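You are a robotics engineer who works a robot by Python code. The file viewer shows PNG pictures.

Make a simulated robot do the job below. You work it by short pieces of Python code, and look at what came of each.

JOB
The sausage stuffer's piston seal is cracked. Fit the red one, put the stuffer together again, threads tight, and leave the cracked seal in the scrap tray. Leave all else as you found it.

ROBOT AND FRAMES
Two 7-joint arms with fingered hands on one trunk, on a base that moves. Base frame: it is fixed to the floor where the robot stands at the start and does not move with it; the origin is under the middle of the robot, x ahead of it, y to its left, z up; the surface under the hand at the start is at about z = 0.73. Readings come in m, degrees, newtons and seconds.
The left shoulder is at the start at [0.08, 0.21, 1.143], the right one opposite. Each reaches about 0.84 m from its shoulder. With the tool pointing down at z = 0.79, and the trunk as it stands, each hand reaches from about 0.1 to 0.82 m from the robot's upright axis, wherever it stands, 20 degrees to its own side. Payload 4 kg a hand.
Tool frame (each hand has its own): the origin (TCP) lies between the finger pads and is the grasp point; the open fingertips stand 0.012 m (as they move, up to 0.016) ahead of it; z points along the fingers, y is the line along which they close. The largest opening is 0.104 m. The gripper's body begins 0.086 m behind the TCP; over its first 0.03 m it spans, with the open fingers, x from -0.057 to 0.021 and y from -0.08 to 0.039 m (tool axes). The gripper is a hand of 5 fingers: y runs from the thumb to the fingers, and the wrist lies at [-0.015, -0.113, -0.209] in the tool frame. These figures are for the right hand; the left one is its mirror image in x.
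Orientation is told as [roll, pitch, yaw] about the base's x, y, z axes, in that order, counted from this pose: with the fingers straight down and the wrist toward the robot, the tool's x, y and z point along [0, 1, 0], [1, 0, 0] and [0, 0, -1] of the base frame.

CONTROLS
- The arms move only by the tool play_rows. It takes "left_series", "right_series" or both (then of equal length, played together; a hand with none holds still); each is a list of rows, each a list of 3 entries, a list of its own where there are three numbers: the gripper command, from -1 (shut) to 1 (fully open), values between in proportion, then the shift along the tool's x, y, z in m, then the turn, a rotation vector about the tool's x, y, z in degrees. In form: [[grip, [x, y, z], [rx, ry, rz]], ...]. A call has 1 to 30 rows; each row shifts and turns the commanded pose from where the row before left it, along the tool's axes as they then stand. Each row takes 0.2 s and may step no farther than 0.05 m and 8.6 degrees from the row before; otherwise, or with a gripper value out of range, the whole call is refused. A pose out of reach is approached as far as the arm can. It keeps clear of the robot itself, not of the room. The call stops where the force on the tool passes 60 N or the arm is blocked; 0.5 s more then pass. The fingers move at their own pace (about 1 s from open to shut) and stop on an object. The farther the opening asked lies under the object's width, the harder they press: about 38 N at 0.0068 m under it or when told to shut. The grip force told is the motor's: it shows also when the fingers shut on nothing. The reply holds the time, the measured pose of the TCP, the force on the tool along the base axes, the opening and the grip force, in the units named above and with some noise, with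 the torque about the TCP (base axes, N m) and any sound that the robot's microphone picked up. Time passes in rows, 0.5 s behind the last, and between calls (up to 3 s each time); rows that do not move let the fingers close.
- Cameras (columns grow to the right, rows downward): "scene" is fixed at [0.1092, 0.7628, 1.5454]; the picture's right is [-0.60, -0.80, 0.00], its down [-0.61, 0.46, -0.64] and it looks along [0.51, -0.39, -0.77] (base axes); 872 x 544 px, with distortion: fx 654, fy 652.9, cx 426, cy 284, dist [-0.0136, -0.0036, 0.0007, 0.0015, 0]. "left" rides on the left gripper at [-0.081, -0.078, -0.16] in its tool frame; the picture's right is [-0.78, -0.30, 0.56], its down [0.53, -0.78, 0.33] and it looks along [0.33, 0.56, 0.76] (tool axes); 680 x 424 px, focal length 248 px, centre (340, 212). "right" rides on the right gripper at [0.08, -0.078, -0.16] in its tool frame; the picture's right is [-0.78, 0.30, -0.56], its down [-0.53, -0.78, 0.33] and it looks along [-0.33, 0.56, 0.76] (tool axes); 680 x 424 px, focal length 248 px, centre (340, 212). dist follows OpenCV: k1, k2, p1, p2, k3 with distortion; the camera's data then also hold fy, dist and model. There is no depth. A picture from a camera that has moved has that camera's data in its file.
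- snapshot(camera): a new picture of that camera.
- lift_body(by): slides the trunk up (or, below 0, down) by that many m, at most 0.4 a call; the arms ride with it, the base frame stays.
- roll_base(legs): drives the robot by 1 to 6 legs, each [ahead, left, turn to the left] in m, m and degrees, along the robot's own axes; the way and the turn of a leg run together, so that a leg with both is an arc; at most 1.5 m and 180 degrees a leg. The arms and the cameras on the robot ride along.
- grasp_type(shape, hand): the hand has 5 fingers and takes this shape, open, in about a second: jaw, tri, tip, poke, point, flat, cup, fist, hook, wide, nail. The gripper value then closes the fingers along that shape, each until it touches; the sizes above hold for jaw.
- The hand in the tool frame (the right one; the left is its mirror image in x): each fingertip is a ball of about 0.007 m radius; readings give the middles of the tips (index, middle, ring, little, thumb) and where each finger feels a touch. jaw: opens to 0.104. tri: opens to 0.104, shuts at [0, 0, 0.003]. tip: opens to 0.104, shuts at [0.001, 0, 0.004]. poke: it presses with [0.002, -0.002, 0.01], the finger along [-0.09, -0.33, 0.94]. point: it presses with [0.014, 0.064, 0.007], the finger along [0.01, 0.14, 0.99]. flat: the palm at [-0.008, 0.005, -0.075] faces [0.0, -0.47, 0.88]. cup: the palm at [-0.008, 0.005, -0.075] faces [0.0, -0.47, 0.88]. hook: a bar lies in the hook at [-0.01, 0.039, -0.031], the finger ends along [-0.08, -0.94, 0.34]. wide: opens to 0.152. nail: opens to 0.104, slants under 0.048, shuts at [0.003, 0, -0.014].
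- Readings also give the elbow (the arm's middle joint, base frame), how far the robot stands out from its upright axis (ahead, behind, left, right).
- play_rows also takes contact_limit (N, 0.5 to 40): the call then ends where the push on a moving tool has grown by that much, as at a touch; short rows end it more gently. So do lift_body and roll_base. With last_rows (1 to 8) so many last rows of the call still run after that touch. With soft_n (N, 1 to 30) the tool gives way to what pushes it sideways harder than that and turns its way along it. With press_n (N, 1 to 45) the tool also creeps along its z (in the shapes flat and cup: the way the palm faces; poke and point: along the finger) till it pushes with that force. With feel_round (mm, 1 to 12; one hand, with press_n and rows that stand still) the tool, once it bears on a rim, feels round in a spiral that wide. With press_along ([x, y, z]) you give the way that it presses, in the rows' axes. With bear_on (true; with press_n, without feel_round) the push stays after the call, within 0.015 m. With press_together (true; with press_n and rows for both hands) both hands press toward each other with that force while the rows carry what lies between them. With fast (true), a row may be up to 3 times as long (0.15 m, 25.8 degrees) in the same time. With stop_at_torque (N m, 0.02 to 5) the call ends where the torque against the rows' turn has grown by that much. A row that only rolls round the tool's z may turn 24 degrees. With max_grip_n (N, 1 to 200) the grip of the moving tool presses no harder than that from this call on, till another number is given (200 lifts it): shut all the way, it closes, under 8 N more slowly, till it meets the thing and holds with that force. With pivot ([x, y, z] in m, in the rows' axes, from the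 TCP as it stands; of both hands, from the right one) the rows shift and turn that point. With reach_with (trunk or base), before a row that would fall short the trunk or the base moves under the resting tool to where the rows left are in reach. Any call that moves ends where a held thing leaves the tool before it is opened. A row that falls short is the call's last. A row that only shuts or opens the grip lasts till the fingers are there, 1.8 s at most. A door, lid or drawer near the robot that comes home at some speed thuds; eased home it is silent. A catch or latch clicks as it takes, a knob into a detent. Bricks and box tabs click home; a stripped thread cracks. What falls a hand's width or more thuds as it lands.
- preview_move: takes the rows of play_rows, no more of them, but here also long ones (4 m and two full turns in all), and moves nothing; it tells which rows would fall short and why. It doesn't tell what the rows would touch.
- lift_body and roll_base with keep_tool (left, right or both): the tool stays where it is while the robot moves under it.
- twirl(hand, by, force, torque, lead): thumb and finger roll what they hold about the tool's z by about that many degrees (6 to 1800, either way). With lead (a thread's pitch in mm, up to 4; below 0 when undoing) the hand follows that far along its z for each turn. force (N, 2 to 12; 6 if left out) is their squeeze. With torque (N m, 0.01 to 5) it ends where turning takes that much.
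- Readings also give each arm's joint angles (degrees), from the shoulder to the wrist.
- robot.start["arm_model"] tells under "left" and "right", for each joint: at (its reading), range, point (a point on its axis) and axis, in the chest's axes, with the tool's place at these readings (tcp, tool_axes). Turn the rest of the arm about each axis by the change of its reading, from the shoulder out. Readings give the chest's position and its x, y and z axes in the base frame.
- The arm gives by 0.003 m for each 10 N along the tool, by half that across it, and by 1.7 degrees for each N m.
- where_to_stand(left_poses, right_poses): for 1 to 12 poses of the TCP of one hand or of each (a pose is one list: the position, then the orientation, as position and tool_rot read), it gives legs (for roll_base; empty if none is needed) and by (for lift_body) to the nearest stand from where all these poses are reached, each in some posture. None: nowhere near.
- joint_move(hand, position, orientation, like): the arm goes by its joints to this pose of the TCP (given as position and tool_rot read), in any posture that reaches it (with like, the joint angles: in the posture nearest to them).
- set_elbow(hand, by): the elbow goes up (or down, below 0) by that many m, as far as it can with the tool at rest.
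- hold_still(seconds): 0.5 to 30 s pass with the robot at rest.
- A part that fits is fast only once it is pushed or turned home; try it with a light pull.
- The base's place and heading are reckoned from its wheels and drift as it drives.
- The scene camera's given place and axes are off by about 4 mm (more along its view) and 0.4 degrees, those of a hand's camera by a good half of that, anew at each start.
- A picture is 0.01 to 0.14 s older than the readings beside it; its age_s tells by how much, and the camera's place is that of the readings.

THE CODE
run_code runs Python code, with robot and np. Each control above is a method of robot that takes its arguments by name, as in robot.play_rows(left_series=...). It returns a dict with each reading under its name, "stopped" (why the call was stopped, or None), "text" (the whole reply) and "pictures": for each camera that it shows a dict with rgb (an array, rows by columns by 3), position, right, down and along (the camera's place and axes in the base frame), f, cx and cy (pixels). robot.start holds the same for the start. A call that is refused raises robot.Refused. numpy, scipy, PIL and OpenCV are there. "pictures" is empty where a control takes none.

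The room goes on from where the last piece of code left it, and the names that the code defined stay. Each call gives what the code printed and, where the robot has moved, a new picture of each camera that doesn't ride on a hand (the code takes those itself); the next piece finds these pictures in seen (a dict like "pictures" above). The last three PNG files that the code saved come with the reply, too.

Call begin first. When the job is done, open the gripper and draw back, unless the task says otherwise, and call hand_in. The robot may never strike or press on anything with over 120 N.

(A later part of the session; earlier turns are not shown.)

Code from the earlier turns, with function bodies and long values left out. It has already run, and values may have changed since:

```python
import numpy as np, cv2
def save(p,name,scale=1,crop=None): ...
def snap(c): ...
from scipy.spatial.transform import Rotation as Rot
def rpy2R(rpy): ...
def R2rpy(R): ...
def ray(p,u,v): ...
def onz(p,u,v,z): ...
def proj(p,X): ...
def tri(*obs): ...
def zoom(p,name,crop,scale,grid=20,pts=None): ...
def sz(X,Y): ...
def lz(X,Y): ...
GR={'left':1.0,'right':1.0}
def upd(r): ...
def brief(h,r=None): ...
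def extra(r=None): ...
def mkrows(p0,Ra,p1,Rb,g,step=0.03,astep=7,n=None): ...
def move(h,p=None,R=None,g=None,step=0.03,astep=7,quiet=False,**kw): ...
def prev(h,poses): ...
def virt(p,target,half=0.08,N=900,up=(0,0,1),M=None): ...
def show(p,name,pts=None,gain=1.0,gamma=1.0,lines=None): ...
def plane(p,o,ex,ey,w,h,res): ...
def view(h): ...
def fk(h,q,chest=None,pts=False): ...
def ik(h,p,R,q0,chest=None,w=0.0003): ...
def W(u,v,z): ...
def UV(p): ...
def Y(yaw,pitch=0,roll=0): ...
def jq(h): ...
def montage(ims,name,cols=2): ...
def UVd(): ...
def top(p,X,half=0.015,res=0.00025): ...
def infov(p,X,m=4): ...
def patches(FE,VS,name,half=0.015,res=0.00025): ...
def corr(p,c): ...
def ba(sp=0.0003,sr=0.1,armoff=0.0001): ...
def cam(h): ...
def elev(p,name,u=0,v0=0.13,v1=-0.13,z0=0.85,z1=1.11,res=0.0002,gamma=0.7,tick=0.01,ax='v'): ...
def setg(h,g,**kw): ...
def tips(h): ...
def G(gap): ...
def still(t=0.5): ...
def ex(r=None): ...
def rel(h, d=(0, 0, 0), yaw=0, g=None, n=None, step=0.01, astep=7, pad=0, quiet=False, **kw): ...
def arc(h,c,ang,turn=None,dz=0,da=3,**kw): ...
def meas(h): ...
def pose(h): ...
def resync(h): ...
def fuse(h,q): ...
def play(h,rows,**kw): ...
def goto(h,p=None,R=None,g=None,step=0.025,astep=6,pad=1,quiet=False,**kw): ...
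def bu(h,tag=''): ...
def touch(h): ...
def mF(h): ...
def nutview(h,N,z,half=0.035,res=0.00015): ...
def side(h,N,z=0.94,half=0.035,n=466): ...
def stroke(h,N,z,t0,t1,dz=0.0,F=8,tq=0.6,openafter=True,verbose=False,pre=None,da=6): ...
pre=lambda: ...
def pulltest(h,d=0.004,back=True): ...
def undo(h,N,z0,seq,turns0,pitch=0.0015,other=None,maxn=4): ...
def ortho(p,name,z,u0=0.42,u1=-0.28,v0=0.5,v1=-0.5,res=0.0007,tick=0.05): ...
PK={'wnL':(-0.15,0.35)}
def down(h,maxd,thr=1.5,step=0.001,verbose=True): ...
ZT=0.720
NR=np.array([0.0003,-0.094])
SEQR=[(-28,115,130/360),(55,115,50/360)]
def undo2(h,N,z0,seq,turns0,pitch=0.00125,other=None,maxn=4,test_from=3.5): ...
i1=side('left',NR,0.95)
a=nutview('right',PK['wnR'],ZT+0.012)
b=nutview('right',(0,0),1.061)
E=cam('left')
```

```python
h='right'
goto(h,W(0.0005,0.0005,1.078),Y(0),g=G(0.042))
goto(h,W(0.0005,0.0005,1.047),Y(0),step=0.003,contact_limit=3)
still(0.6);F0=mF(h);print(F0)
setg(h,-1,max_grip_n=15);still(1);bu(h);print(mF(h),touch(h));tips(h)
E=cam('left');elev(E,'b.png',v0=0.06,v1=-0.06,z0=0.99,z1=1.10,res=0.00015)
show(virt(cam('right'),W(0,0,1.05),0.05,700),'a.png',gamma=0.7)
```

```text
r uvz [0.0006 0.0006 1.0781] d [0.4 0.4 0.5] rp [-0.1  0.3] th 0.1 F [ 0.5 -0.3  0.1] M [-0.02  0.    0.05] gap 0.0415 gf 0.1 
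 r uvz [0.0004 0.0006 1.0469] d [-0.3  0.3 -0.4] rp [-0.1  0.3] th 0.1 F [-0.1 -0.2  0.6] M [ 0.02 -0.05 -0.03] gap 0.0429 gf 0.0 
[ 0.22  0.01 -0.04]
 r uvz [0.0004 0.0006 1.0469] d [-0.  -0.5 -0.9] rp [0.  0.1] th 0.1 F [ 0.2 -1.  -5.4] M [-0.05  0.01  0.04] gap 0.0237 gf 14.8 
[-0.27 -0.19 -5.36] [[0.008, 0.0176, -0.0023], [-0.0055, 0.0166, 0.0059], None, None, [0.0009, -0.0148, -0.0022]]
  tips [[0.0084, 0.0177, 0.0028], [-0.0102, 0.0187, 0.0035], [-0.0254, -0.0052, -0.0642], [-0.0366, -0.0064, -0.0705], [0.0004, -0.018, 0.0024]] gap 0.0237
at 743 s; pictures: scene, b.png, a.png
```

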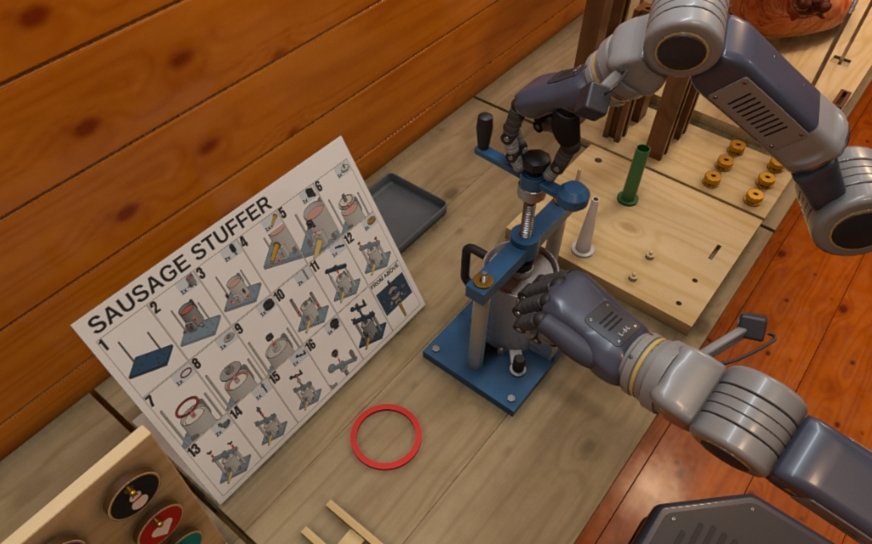

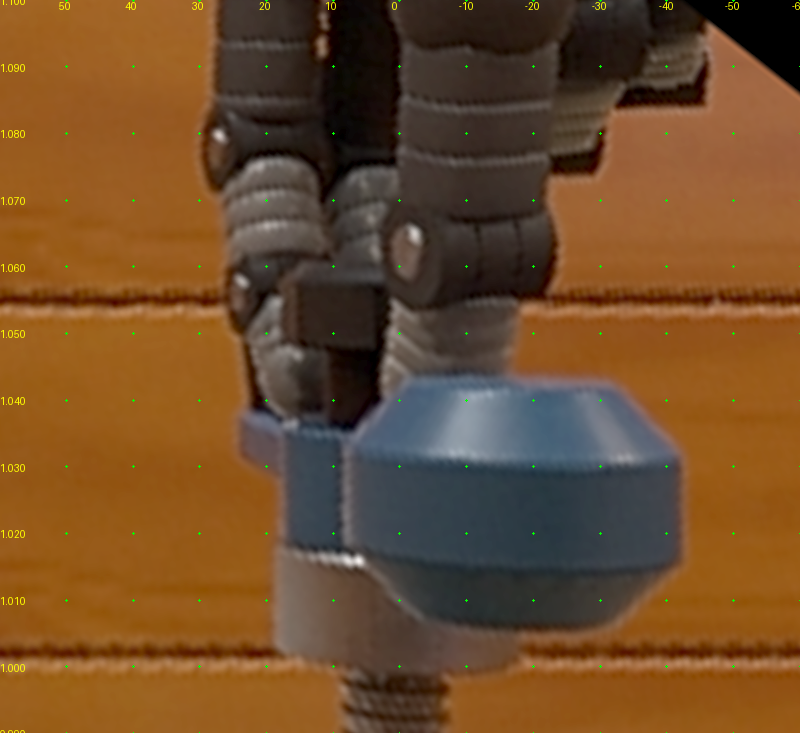

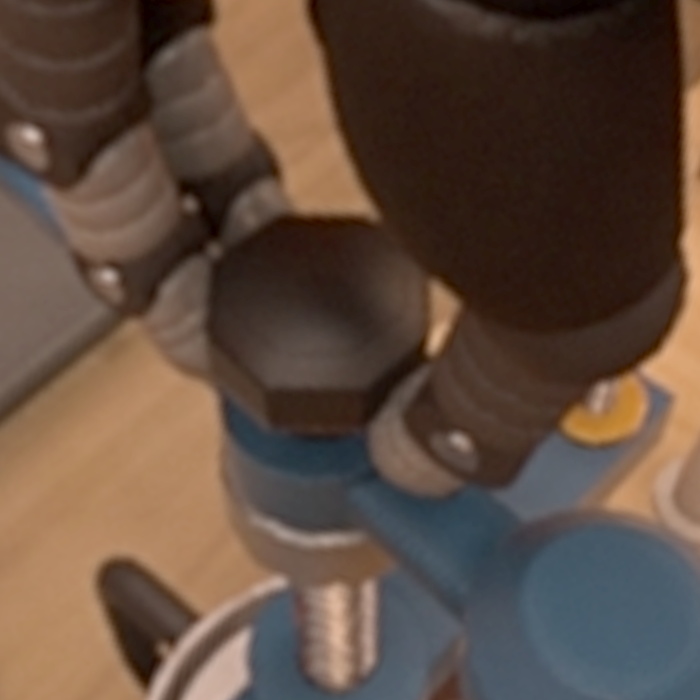

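```python
BAR0=pose('right')
setg(h,-1,max_grip_n=22);still(0.8);bu(h);print(mF(h),touch(h))
for i in range(5):
    r=rel(h,(0,0,0.002),n=2,pad=4,quiet=True,contact_limit=10);bu(h);print('    ',mF(h))
    if r['stopped'] or mF(h)[2]<-14: break
E=cam('left');elev(E,'b.png',z0=0.87,z1=1.09)
```

```text
r uvz [0.0004 0.0006 1.0469] d [ 0.1 -0.5 -0.8] rp [0. 0.] th 0.1 F [ 0.3 -0.6 -6.2] M [-0.08  0.01  0.01] gap 0.0224 gf 22.0 
[-0.07  0.04 -5.56] [[0.0074, 0.0174, -0.0024], [-0.0053, 0.0158, 0.0067], None, None, [-0.0003, -0.0149, -0.0033]]
 r uvz [0.0005 0.0004 1.049 ] d [ 0.5 -1.5 -1.1] rp [0.  0.1] th 0.1 F [-0.6  0.2 -5.8] M [-0.02  0.   -0.03] gap 0.0224 gf 21.8 
     [ 0.02  0.06 -6.15]
 r uvz [0.0006 0.0003 1.0511] d [ 1.1 -0.9 -1.3] rp [0. 0.] th 0.1 F [-0.1 -0.2 -7.6] M [-0.01  0.   -0.01] gap 0.0224 gf 21.7 
     [ 0.49 -0.18 -8.66]
 r uvz [0.0007 0.0003 1.0531] d [ 1.  -0.3 -2.6] rp [0. 0.] th 0.1 F [-0.1  0.4 -8.4] M [-0.03  0.01 -0.02] gap 0.0225 gf 21.9 
     [-0.17 -0.41 -9.09]
 r uvz [0.0007 0.0003 1.0552] d [-0.3 -0.2 -0.7] rp [0. 0.] th 0.1 F [-0.5 -0.5 -7.7] M [-0.06 -0.02 -0.03] gap 0.0225 gf 22.4 
     [ 0.12 -0.04 -8.82]
 r uvz [0.0006 0.0003 1.0573] d [-0.3  0.3 -1.5] rp [0. 0.] th -0.0 F [ 0.5  0.1 -7.8] M [-0.06 -0.03 -0.01] gap 0.0213 gf 22.0 
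     [-0.07 -0.22 -8.89]
at 751 s; pictures: scene, b.png
```

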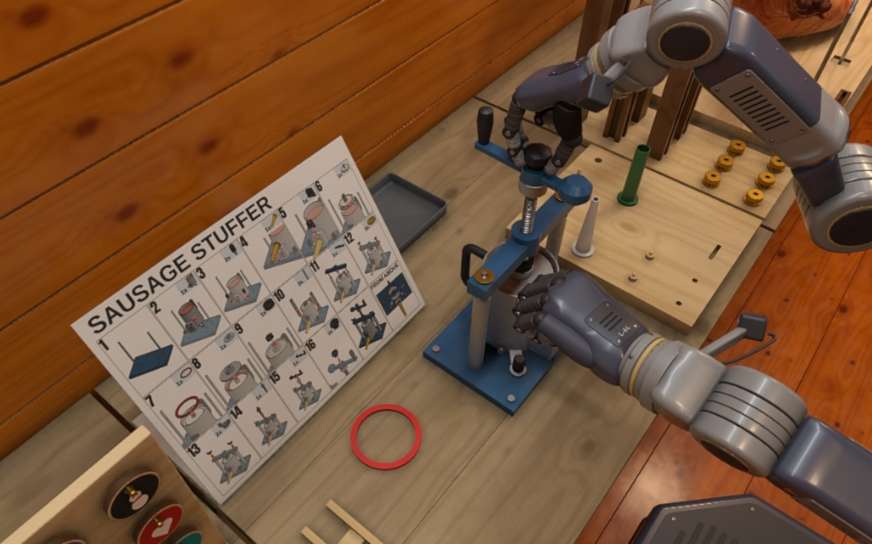

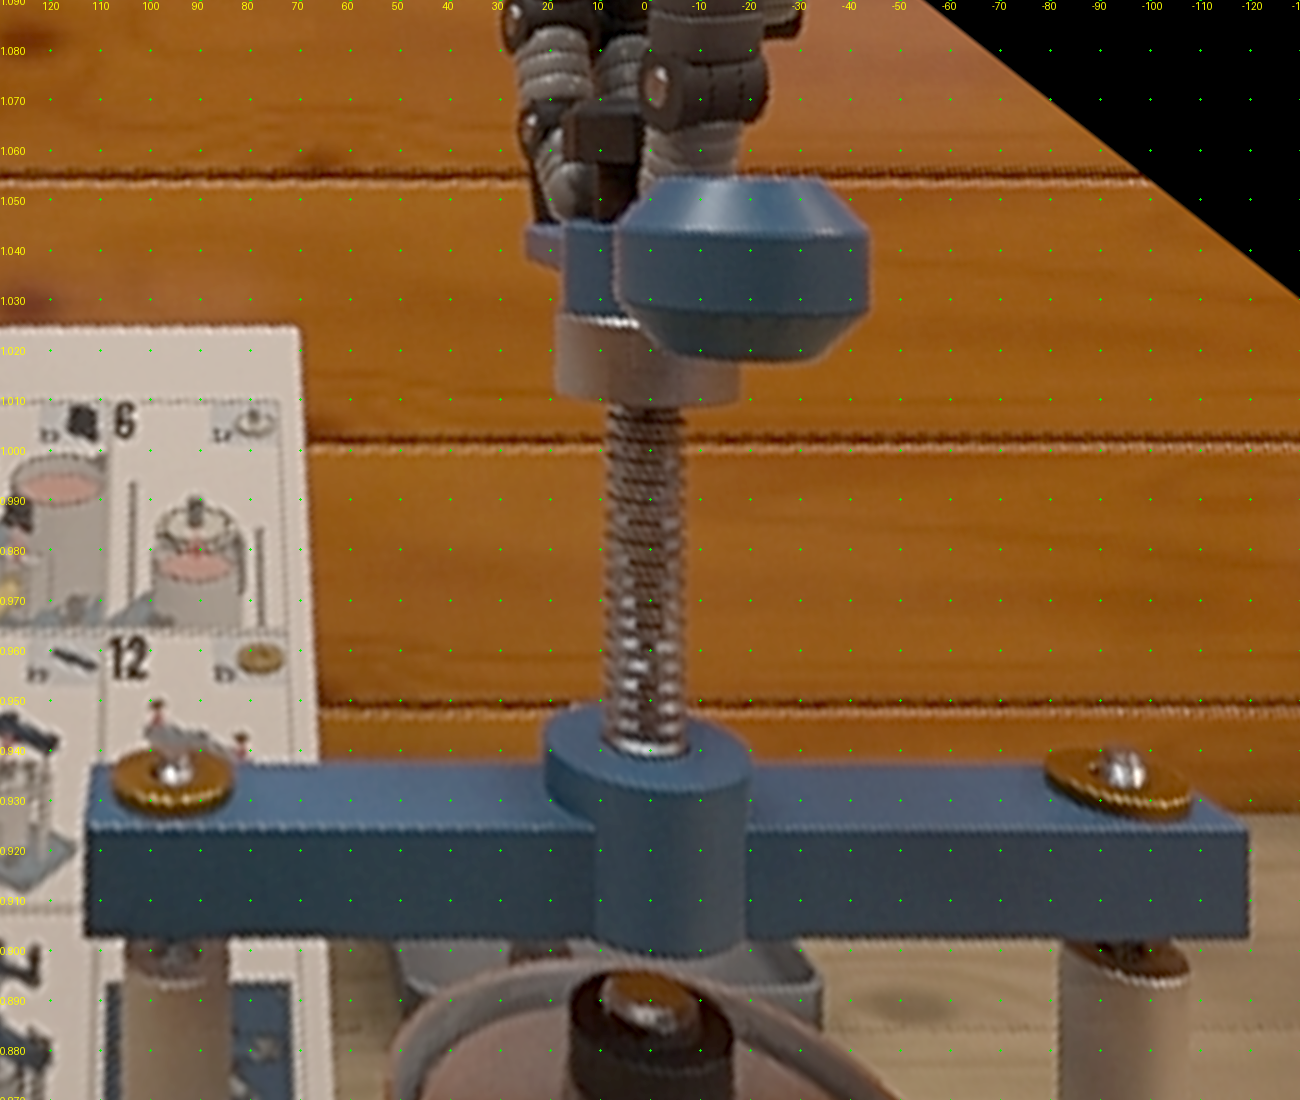

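```python
REF={}
for i in range(3):
    r=rel(h,(0,0,0.008),n=4,pad=4,quiet=True,contact_limit=6);bu(h);print('    ',mF(h))
REF['in']=(pose('right'),cam('left'),cam('right'),snap('scene'))
for i in range(4):
    r=rel(h,(0,0,0.004),n=4,pad=4,quiet=True,contact_limit=6);bu(h);print('    ',mF(h))
still(1.5)
REF['out']=(pose('right'),cam('left'),cam('right'),snap('scene'))
a=elev(REF['in'][1],None,z0=0.885,z1=0.99);b=elev(REF['out'][1],None,z0=0.885,z1=0.99)
montage([a,b],'a.png',1)
a=ortho(REF['in'][2],None,REF['in'][0][0][2]-1.0469+0.925,u0=0.05,u1=-0.05,v0=0.14,v1=-0.14,res=0.0002,tick=0.01);b=ortho(REF['out'][2],None,REF['out'][0][0][2]-1.0469+0.925,u0=0.05,u1=-0.05,v0=0.14,v1=-0.14,res=0.0002,tick=0.01)
montage([a,b],'b.png',1)
```

```text
r uvz [0.0006 0.0003 1.0655] d [-0.9 -0.1 -0.2] rp [0. 0.] th -0.0 F [ 0.1  0.4 -9. ] M [-0.03 -0.01  0.  ] gap 0.0212 gf 21.7 
     [ 0.19 -0.17 -8.77]
 r uvz [0.0006 0.0003 1.0737] d [0.4 0.7 0.1] rp [0. 0.] th 0.1 F [ 0.9 -0.7 -8.8] M [-0.06 -0.03  0.02] gap 0.0217 gf 22.4 
     [-0.19 -0.34 -8.94]
 r uvz [0.0005 0.0004 1.0819] d [-0.6  0.3 -0.1] rp [0. 0.] th 0.1 F [-0.2 -0.7 -8.5] M [-0.01 -0.02 -0.02] gap 0.0215 gf 22.3 
     [ 0.16 -0.44 -9.13]
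 r uvz [0.0005 0.0004 1.086 ] d [-0.2 -0.3 -1.5] rp [0. 0.] th 0.1 F [-0.3 -0.2 -9.5] M [-0.01  0.02 -0.02] gap 0.0213 gf 21.6 
     [ 0.12 -0.33 -9.28]
 r uvz [0.0005 0.0004 1.0901] d [ 0.1 -0.1 -1.6] rp [0. 0.] th 0.1 F [ 0.1 -1.  -9.5] M [-0.02 -0.    0.  ] gap 0.0213 gf 22.1 
     [-0.11 -0.15 -8.93]
 r uvz [0.0005 0.0004 1.0943] d [-0.5  0.6 -1. ] rp [0. 0.] th 0.1 F [-0.8  0.1 -8.4] M [ 0.   -0.04  0.02] gap 0.0213 gf 22.6 
     [ 0.25 -0.14 -8.36]
 r uvz [0.0004 0.0003 1.0984] d [-0.5 -1.  -0.7] rp [0. 0.] th 0.1 F [-0.4  0.2 -8.9] M [-0.04  0.02  0.01] gap 0.0218 gf 22.4 
     [ 0.12  0.01 -8.89]
at 766 s; pictures: scene, a.png, b.png
```

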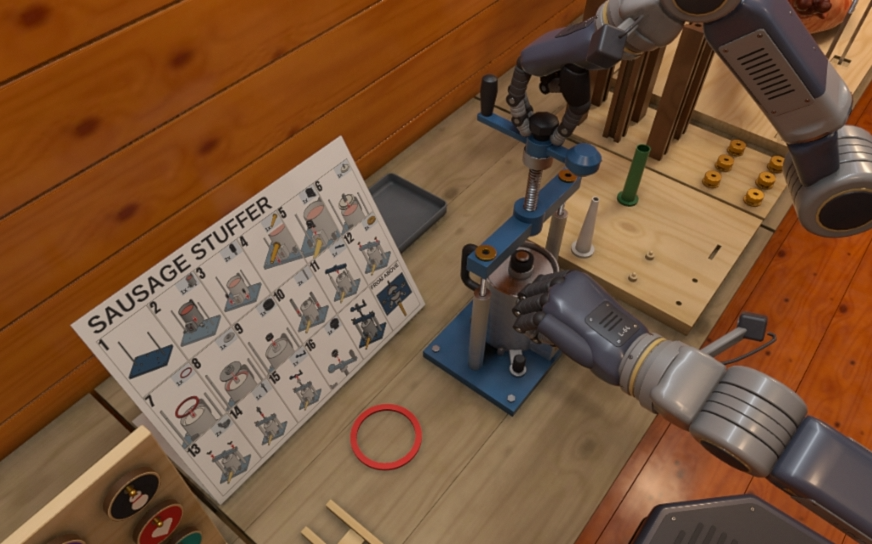

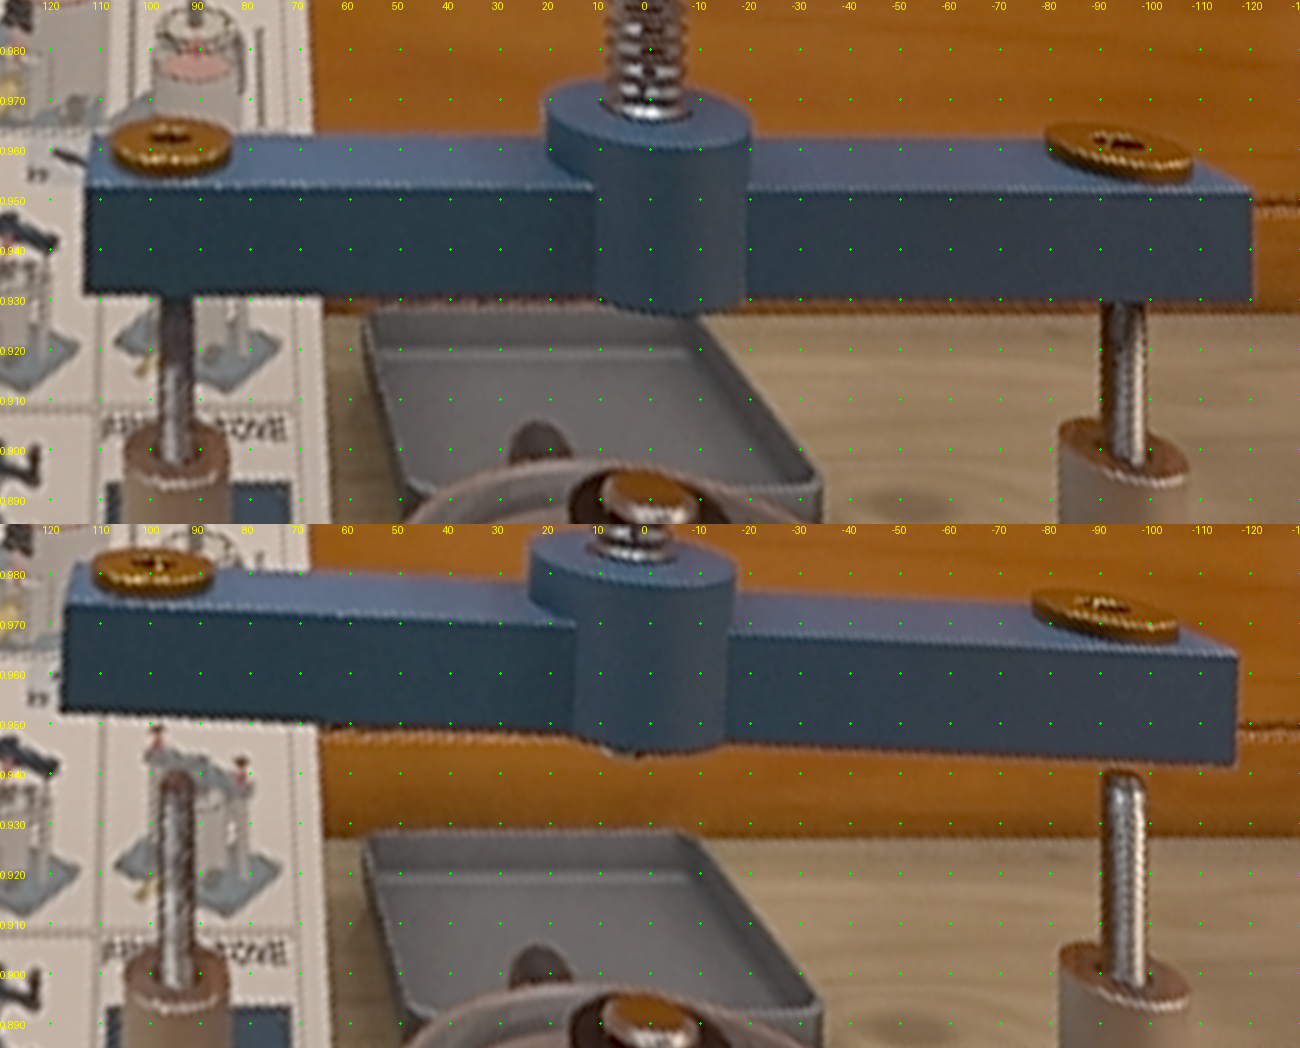

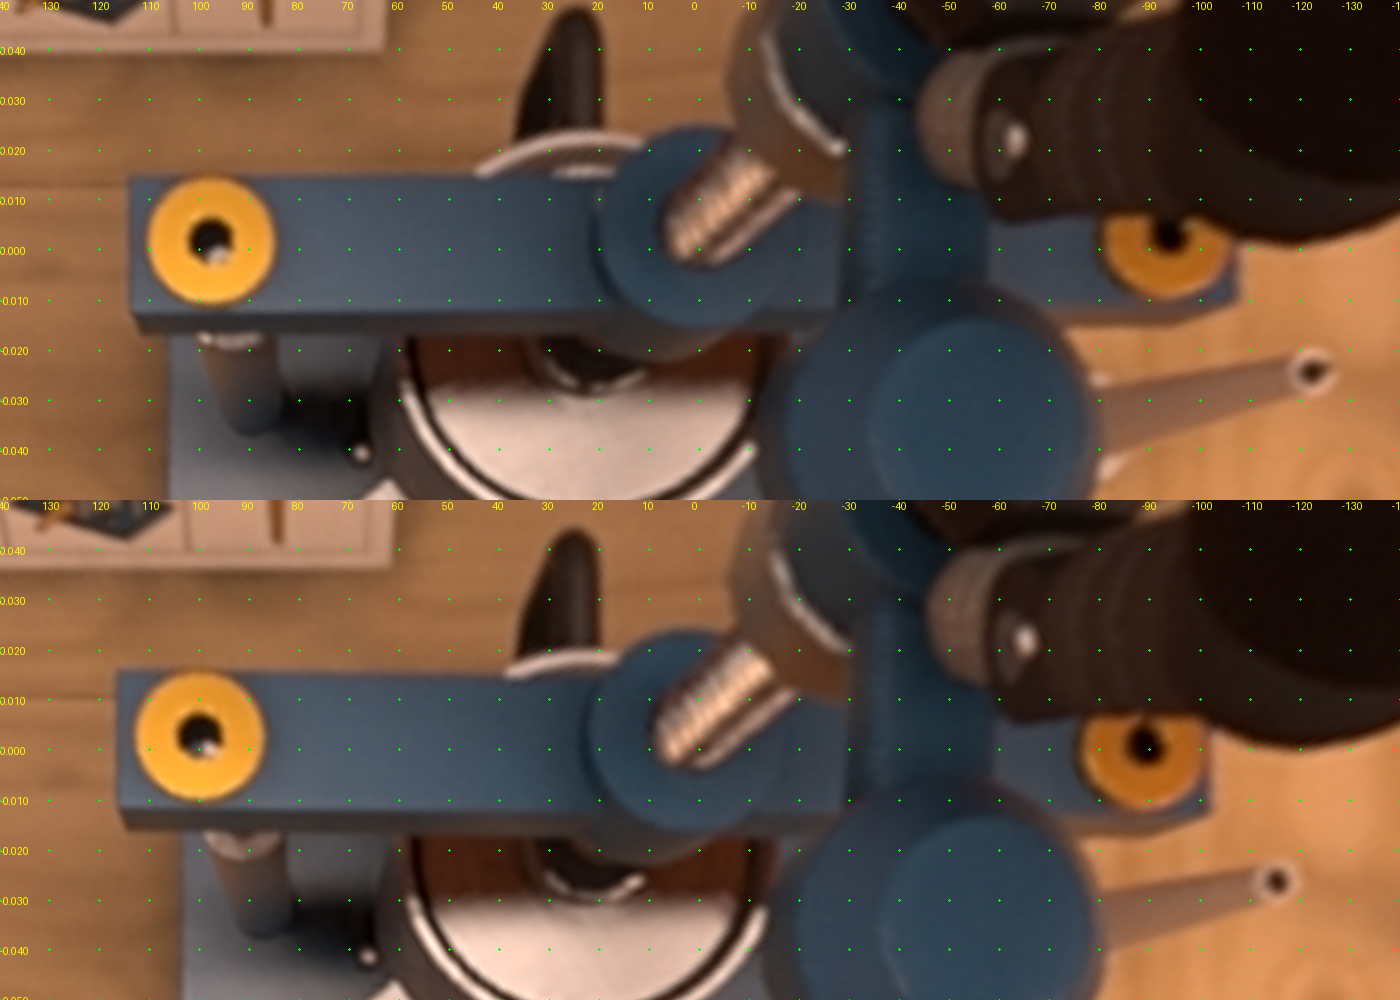

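```python
def smooth(h,p,R=None,n=20,g=None,quiet=False,**kw):
    p0,Ra=pose(h);R=Ra if R is None else R;g=GR[h] if g is None else g
    rv=Rot.from_matrix(Ra.T@R).as_rotvec();rows=[];pc,Rc=p0,Ra
    for i in range(1,n+1):
        s=0.5-0.5*np.cos(np.pi*i/n);pn=p0+(np.array(p)-p0)*s;Rn=Ra@Rot.from_rotvec(rv*s).as_matrix()
        rows+=mkrows(pc,Rc,pn,Rn,g,n=1);pc,Rc=pn,Rn
    r=play(h,rows+[[float(g),[0,0,0],[0,0,0]]],**kw)
    if not quiet or r['stopped']: bu(h);ex()
    return r
smooth('right',W(0.0004,0.0003,1.115),n=6,quiet=True)
smooth('right',W(-0.03,-0.29,1.115),n=29);jq('right')
REF['aside']=(pose('right'),cam('right'))
goto('left',W(-0.03,0.10,1.0),Y(-10),g=G(0.05),quiet=True)
goto('left',W(0.0,0.03,0.975),Y(-10));jq('left')
a=cam('left');save(a,'a.png',2);show(virt(a,W(0,0,0.87),0.07,900),'b.png',gamma=0.7)
save(REF['aside'][1],'c.png',1.5)
```

```text
r uvz [-0.0301 -0.2903  1.1152] d [-0.3 -0.7 -2.2] rp [0.1 0. ] th 0.1 F [ 0.  -0.3 -8.7] M [-0.04 -0.   -0.01] gap 0.0217 gf 21.8 
  > right_touch: [[0.0066, 0.0168, -0.0023], [-0.0049, 0.0148, 0.006], -, -, [0.0008, -0.0151, -0.0048]]
  q [0.5, 46.3, 11.6, 102.6, -1.8, -111.5, -12.2] elbow [-0.2777 -0.2483  1.0624]
 l uvz [0.0001 0.0306 0.9748] d [ 0.3  1.  -0.4] rp [0.1 0.1] th -9.8 F [-0.  -0.5 -0.2] M [-0.01 -0.02 -0.01] gap 0.0488 gf 0.2 
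  > right_touch: [[0.0086, 0.0175, -0.0018], [-0.0053, 0.0154, 0.0061], -, -, [0.0012, -0.0151, -0.0037]]
  q [-15.7, 31.5, -0.4, 88.8, -3.5, -83.4, 5.1] elbow [-0.3533  0.1335  1.0183]
at 778 s; pictures: scene, a.png, b.png, c.png
```

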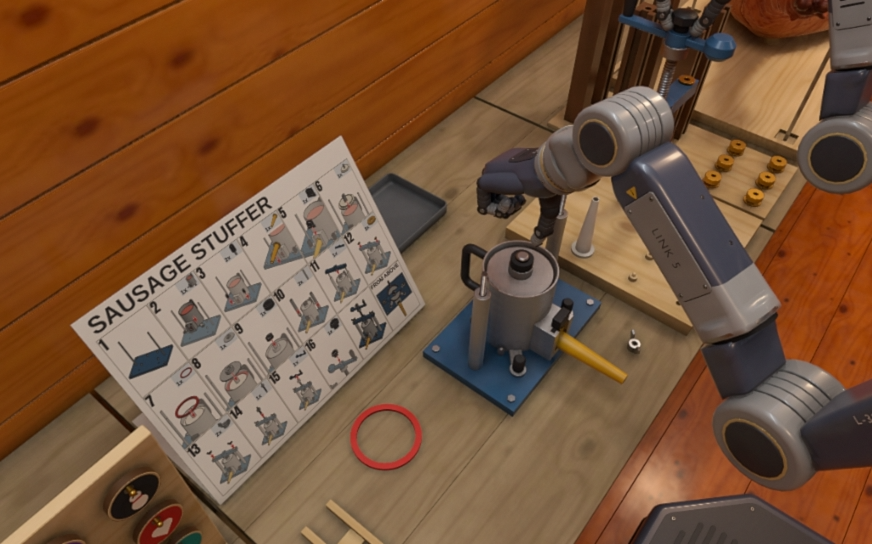

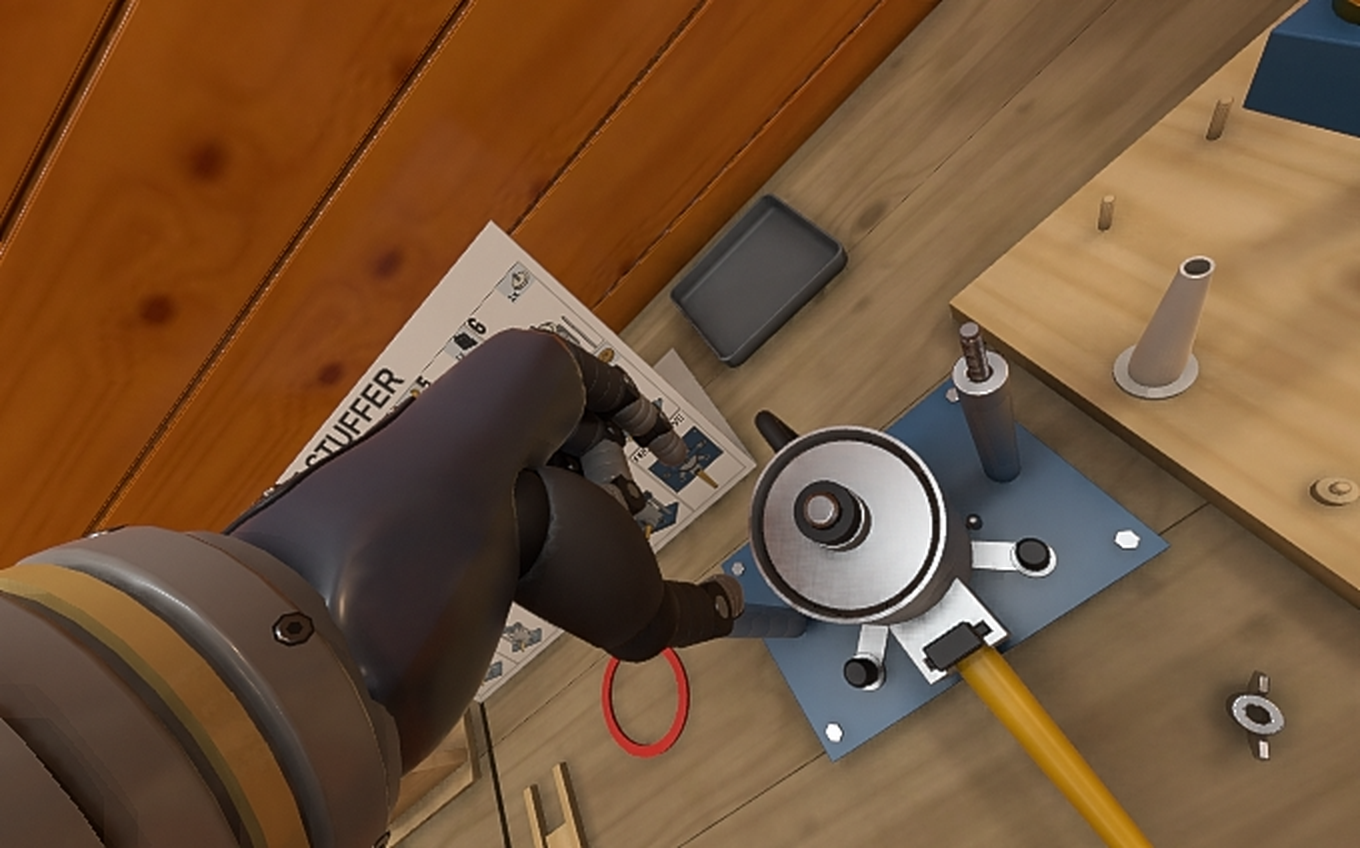

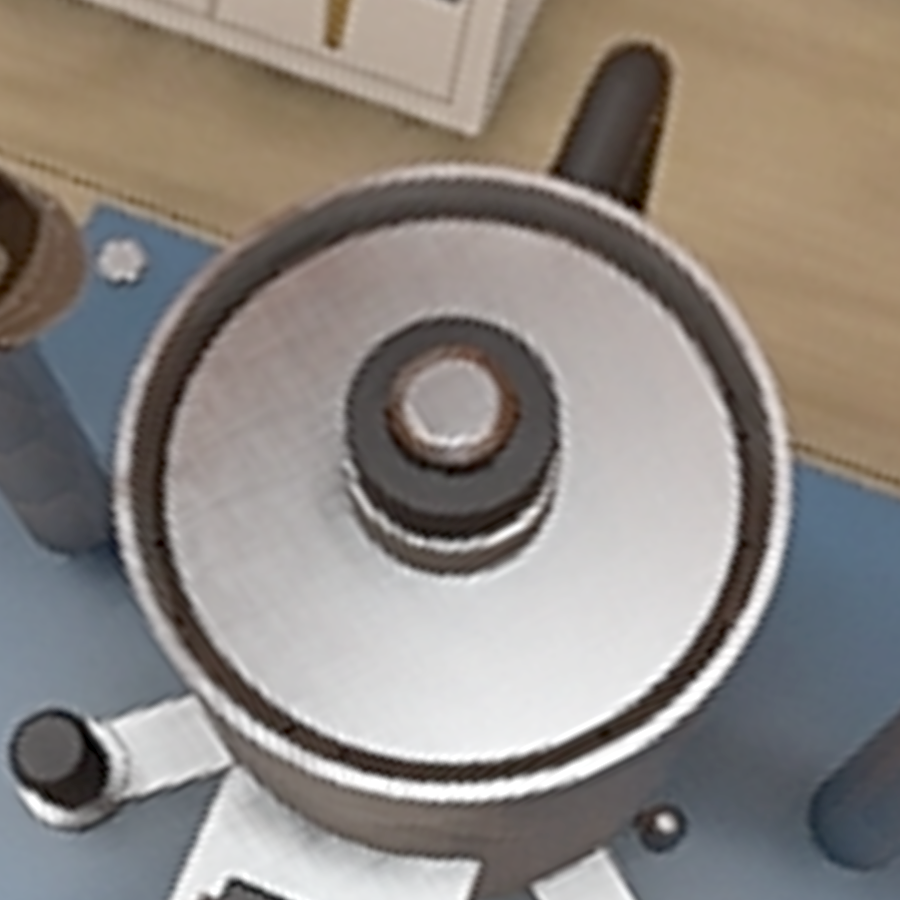

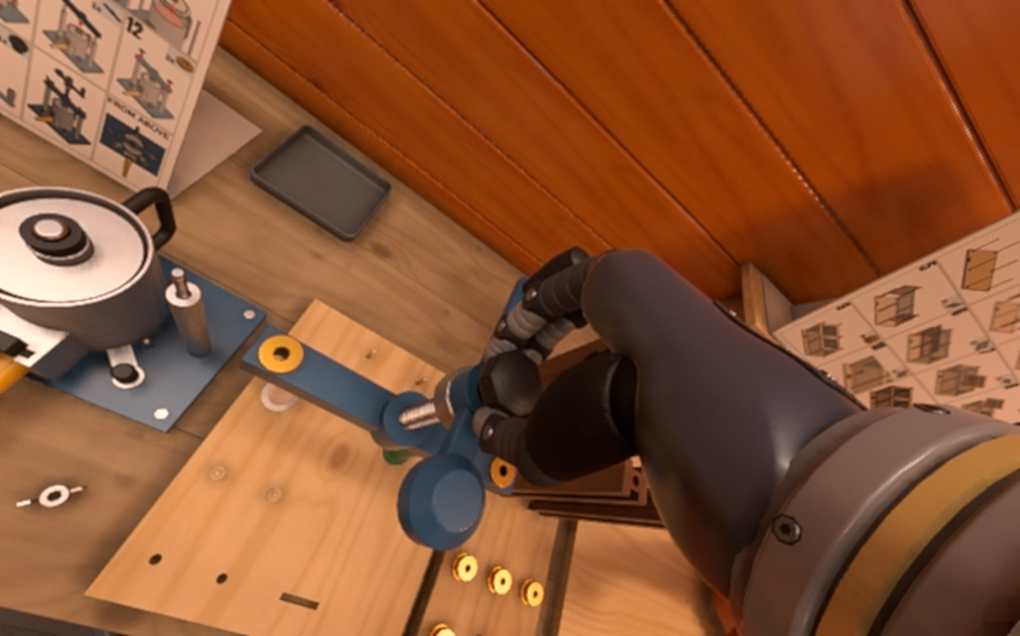

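```python
T1=a
goto('left',W(-0.10,0.11,0.975),Y(-10,-20),g=-0.6,quiet=True)
goto('left',W(-0.08,0.10,0.86),Y(-8,-42));jq('left')
E=cam('left');print(UV(E['position']));elev(E,'a.png',v0=0.11,v1=-0.11,z0=0.82,z1=0.95,res=0.00015,tick=0.005)
ims=[top(T1,W(0,0,z),0.06,0.0002) for z in (0.893,0.865)]
for im in ims: im[300,::6]=(0,255,0);im[::6,300]=(0,255,0)
montage(ims,'b.png')
```

```text
l uvz [-0.0799  0.1     0.86  ] d [ 0.1  0.1 -0.1] rp [  0.3 -41.9] th -8.2 F [-0.6 -0.4  0.5] M [-0.01 -0.05  0.03] gap 0.0211 gf 0.1 
  > right_touch: [[0.0085, 0.0168, -0.0023], [-0.0052, 0.0149, 0.0061], -, -, [0.0011, -0.0158, -0.0038]]
  q [-13.0, -17.3, 3.8, 91.7, 9.5, 4.6, -8.3] elbow [-0.5921  0.19    1.003 ]
[-0.2567  0.0442  0.9261]
at 782 s; pictures: scene, a.png, b.png
```

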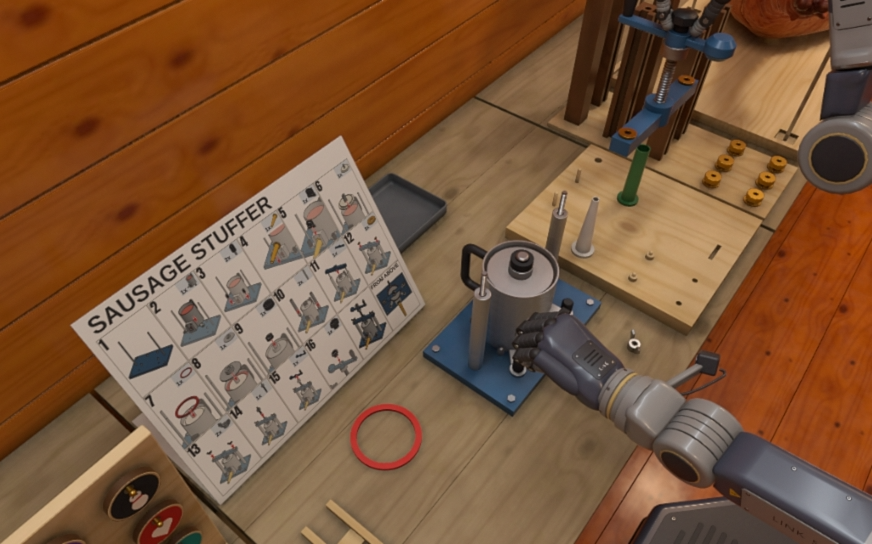

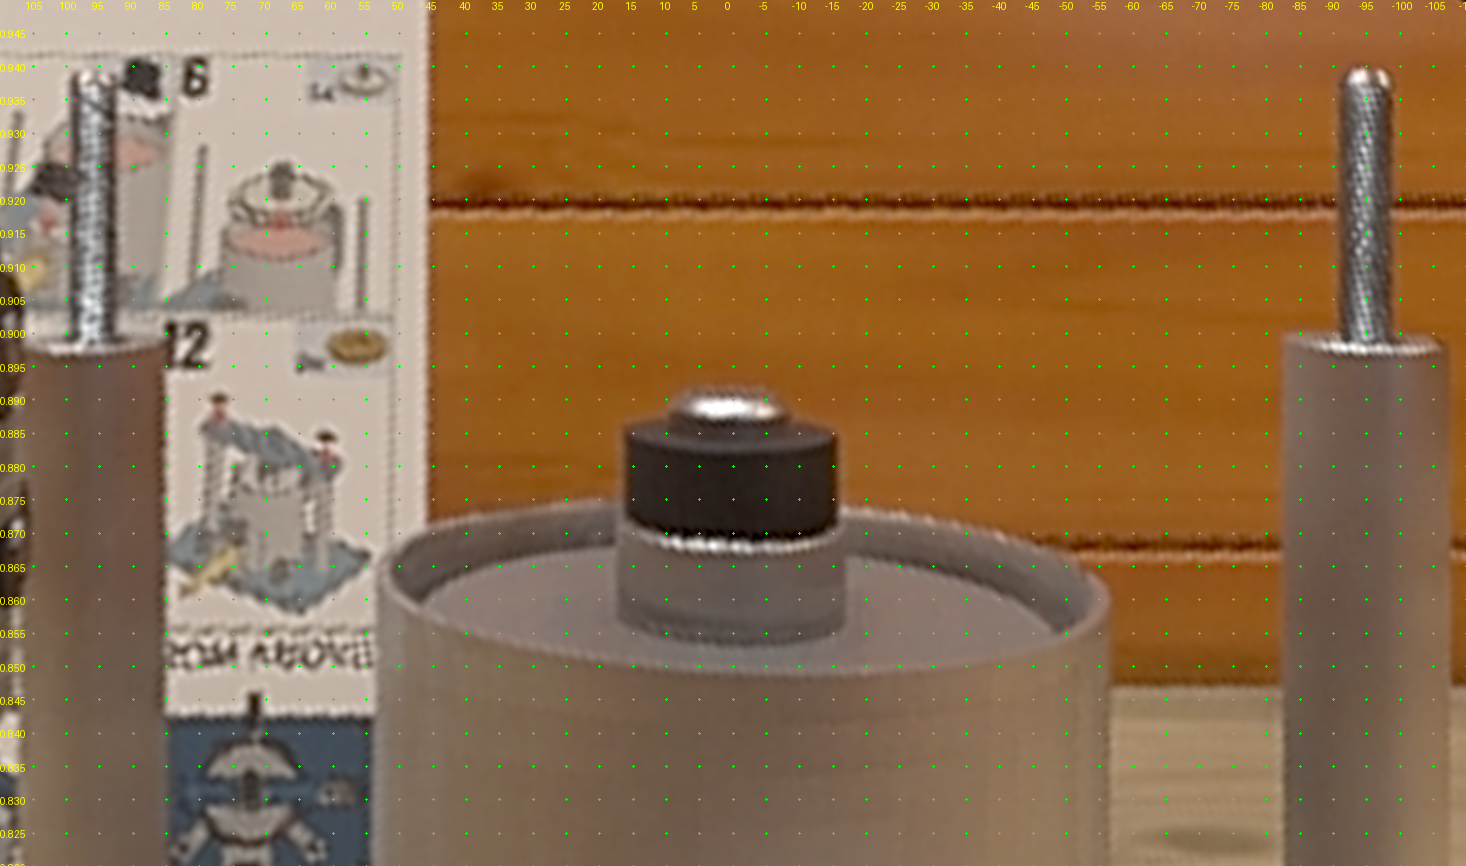

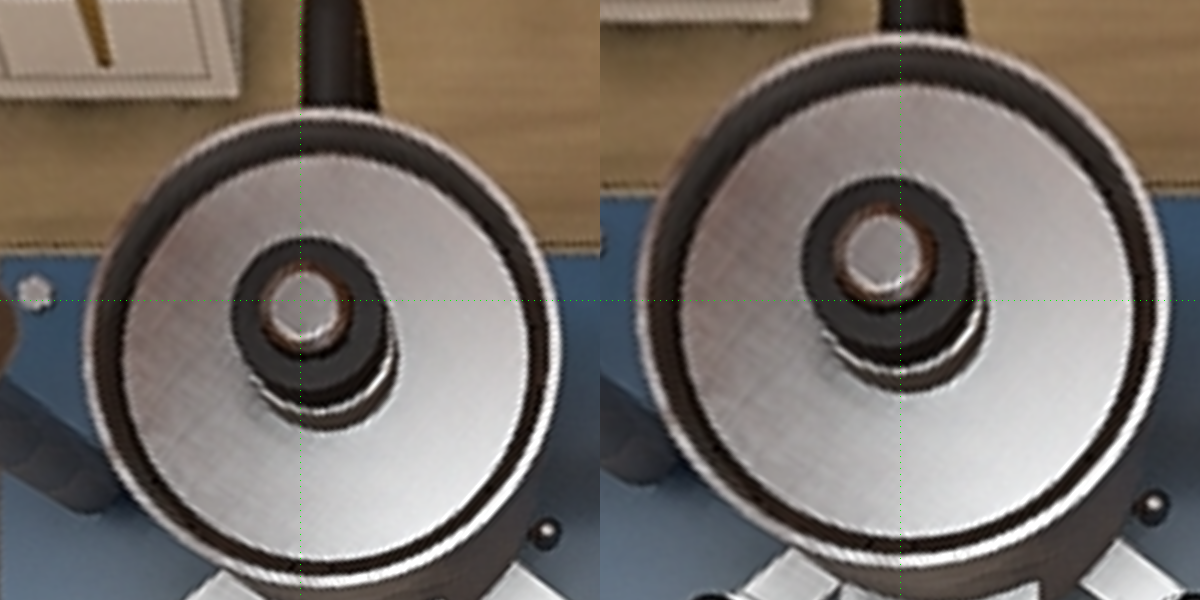

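```python
h='left'
goto(h,W(-0.10,0.11,0.97),Y(-10,-20),quiet=True)
upd(robot.grasp_type(shape='tri',hand='left'));GR[h]=1
goto(h,W(-0.02,0.02,0.98),Y(-10),g=G(0.05),quiet=True)
PC=np.array([0.0008,0.0003])
goto(h,W(*PC,0.92),Y(-10),quiet=True);jq(h)
def pview(z=0.858,half=0.06,res=0.0002,h='left',c=None):
    im=top(cam(h),W(*(PC if c is None else c),z),half,res);im=(255*(im/255.)**0.8).astype(np.uint8);n=im.shape[0]
    im[n//2,::8]=(0,255,0);im[::8,n//2]=(0,255,0);return im
ims=[pview()]
goto(h,W(*PC,0.884),Y(-30),step=0.005,contact_limit=4);ims.append(pview(0.885))
setg(h,G(0.04));setg(h,-1,max_grip_n=12);still(0.6);bu(h);print(mF(h),touch(h));ims.append(pview(0.885))
for i in range(4):
    r=rel(h,yaw=15,astep=5,stop_at_torque=0.6,quiet=True);bu(h)
    if r['stopped']:break
setg(h,G(0.05));goto(h,W(*PC,0.92),Y(-10),quiet=True);ims.append(pview())
montage(ims,'a.png')
```

```text
q [-17.5, 28.1, -3.8, 81.9, -5.3, -73.3, 10.8] elbow [-0.3677  0.1333  1.0096]
 l uvz [ 0.0005 -0.0002  0.8838] d [-0.8 -1.2 -0.4] rp [0.1 0. ] th -30.2 F [ 0.   0.1 -0.7] M [ 0.04  0.   -0.01] gap 0.0506 gf 0.0 
  > right_touch: [[0.0078, 0.0151, -0.002], [-0.0067, 0.0139, 0.0063], -, -, [0.0005, -0.0151, -0.0032]]
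 l uvz [ 0.0005 -0.0002  0.8838] d [-0.5 -1.  -0.6] rp [0.1 0. ] th -30.2 F [-0.  -0.6 -0.1] M [-0.    0.03 -0.03] gap 0.0215 gf 10.7 
[-0.63 -0.32  0.13] [[-0.0065, 0.0113, 0.0036], [0.0094, 0.0118, 0.0047], None, None, [0.0004, -0.0166, 0.003]]
 l uvz [ 0.0003 -0.0005  0.8837] d [-0.5 -0.8 -0.4] rp [-0.4 -0.2] th -15.2 F [0.2 0.6 0.6] M [ 0.    0.   -0.03] gap 0.0205 gf 11.7 
 l uvz [ 0.0001 -0.0006  0.8836] d [-0.7 -0.4 -0.3] rp [ 0.  -0.2] th -0.2 F [-1.   0.8  0.4] M [-0.01 -0.04 -0.06] gap 0.0203 gf 11.7 
 l uvz [ 0.0004 -0.0007  0.8835] d [ 1.1 -0.3 -0.6] rp [0. 0.] th 14.8 F [-0.2 -0.3 -0.2] M [ 0.01 -0.   -0.04] gap 0.0203 gf 11.8 
 l uvz [ 0.0004 -0.0006  0.8833] d [-0.2  0.1 -0.4] rp [0. 0.] th 29.9 F [-0.1  1.   0.4] M [ 0.   -0.02 -0.05] gap 0.0203 gf 12.5
at 801 s; pictures: scene, a.png
```

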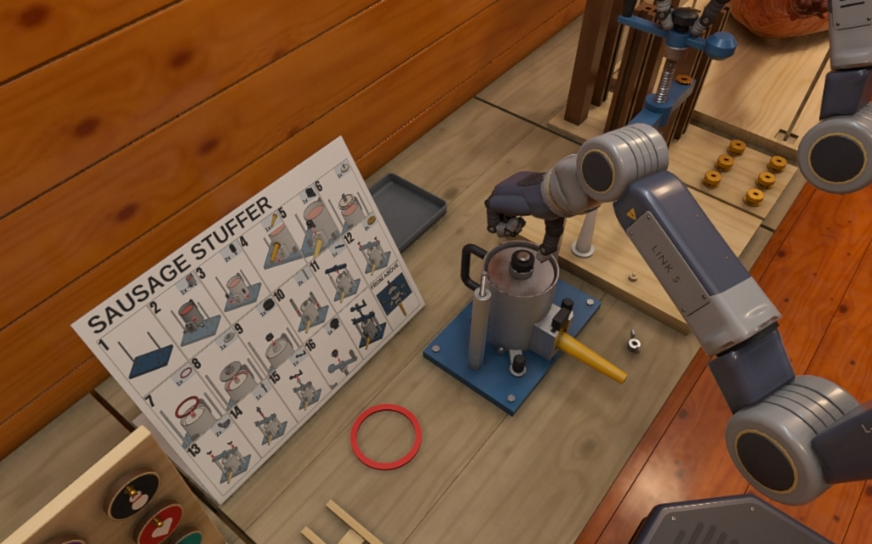

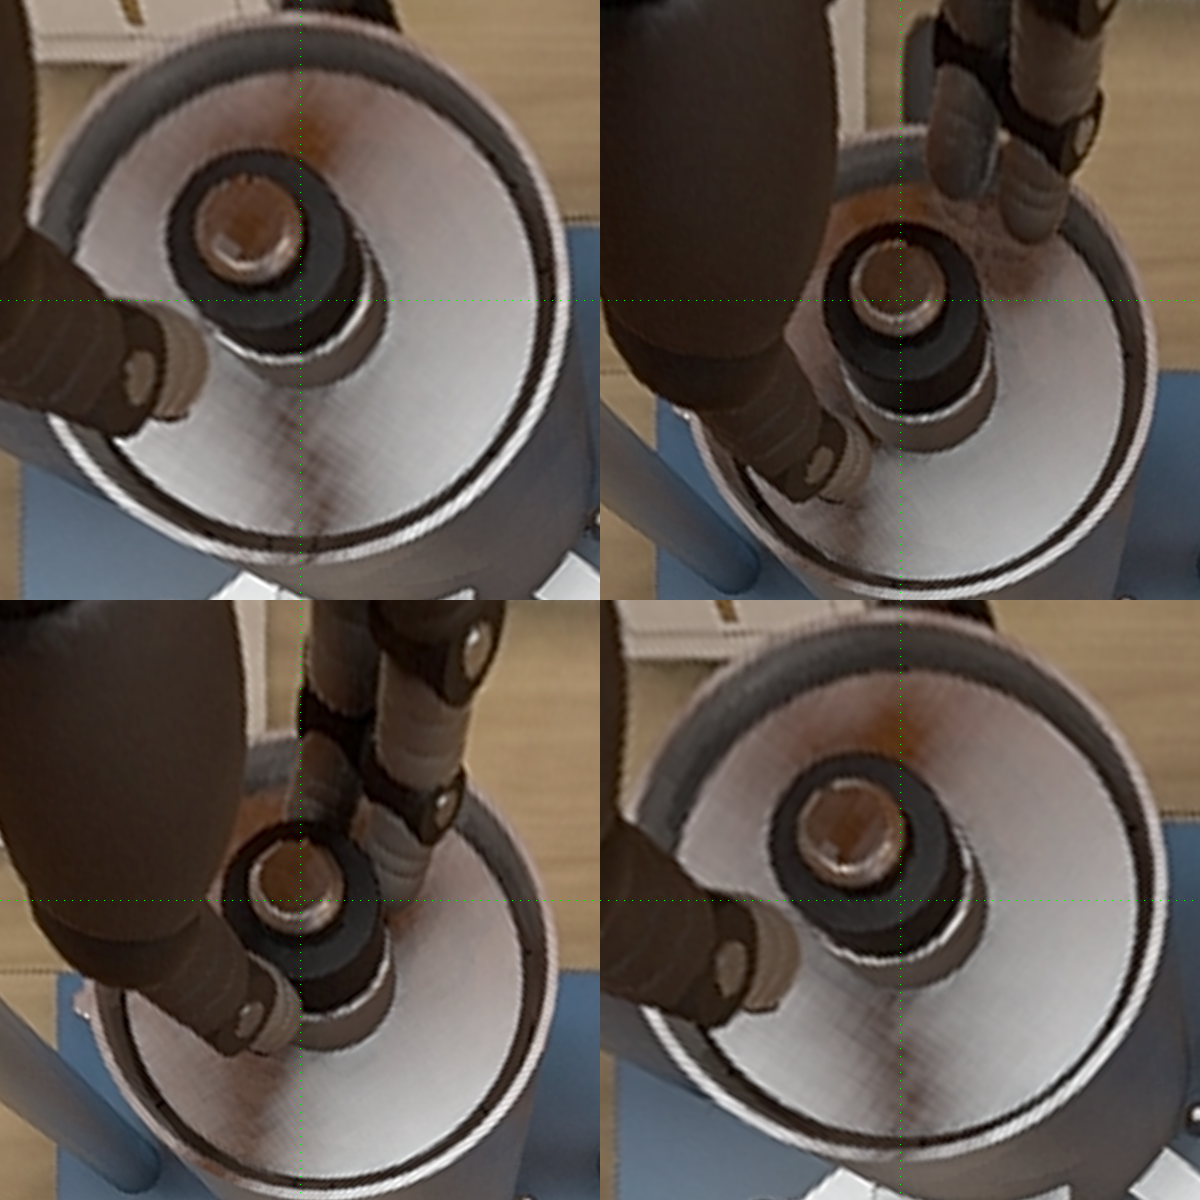

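```python
def unwrap_im(im,c,r0=150,r1=280):
    a=np.radians(np.arange(0,360,0.25));r=np.arange(r0,r1)
    X=(c[0]+r[:,None]*np.cos(a)[None]).astype(np.float32);Yy=(c[1]-r[:,None]*np.sin(a)[None]).astype(np.float32)
    o=cv2.remap(im,X,Yy,cv2.INTER_CUBIC);o=(255*(o/255.)**0.6).astype(np.uint8)
    o[:6,::120]=(0,255,0);return o
def hp(im):
    g=cv2.cvtColor(im,cv2.COLOR_RGB2GRAY).astype(np.float32);g=cv2.GaussianBlur(g,(0,0),1.5)-cv2.GaussianBlur(g,(0,0),7)
    return np.repeat(np.clip(128+g*25,0,255).astype(np.uint8)[...,None],3,2)
montage([unwrap_im(ims[0],(306,303)),unwrap_im(ims[3],(307,305))],'a.png',1)
montage([hp(ims[0]),hp(ims[3])],'b.png')
```

```text
at 801 s; pictures: a.png, b.png
```

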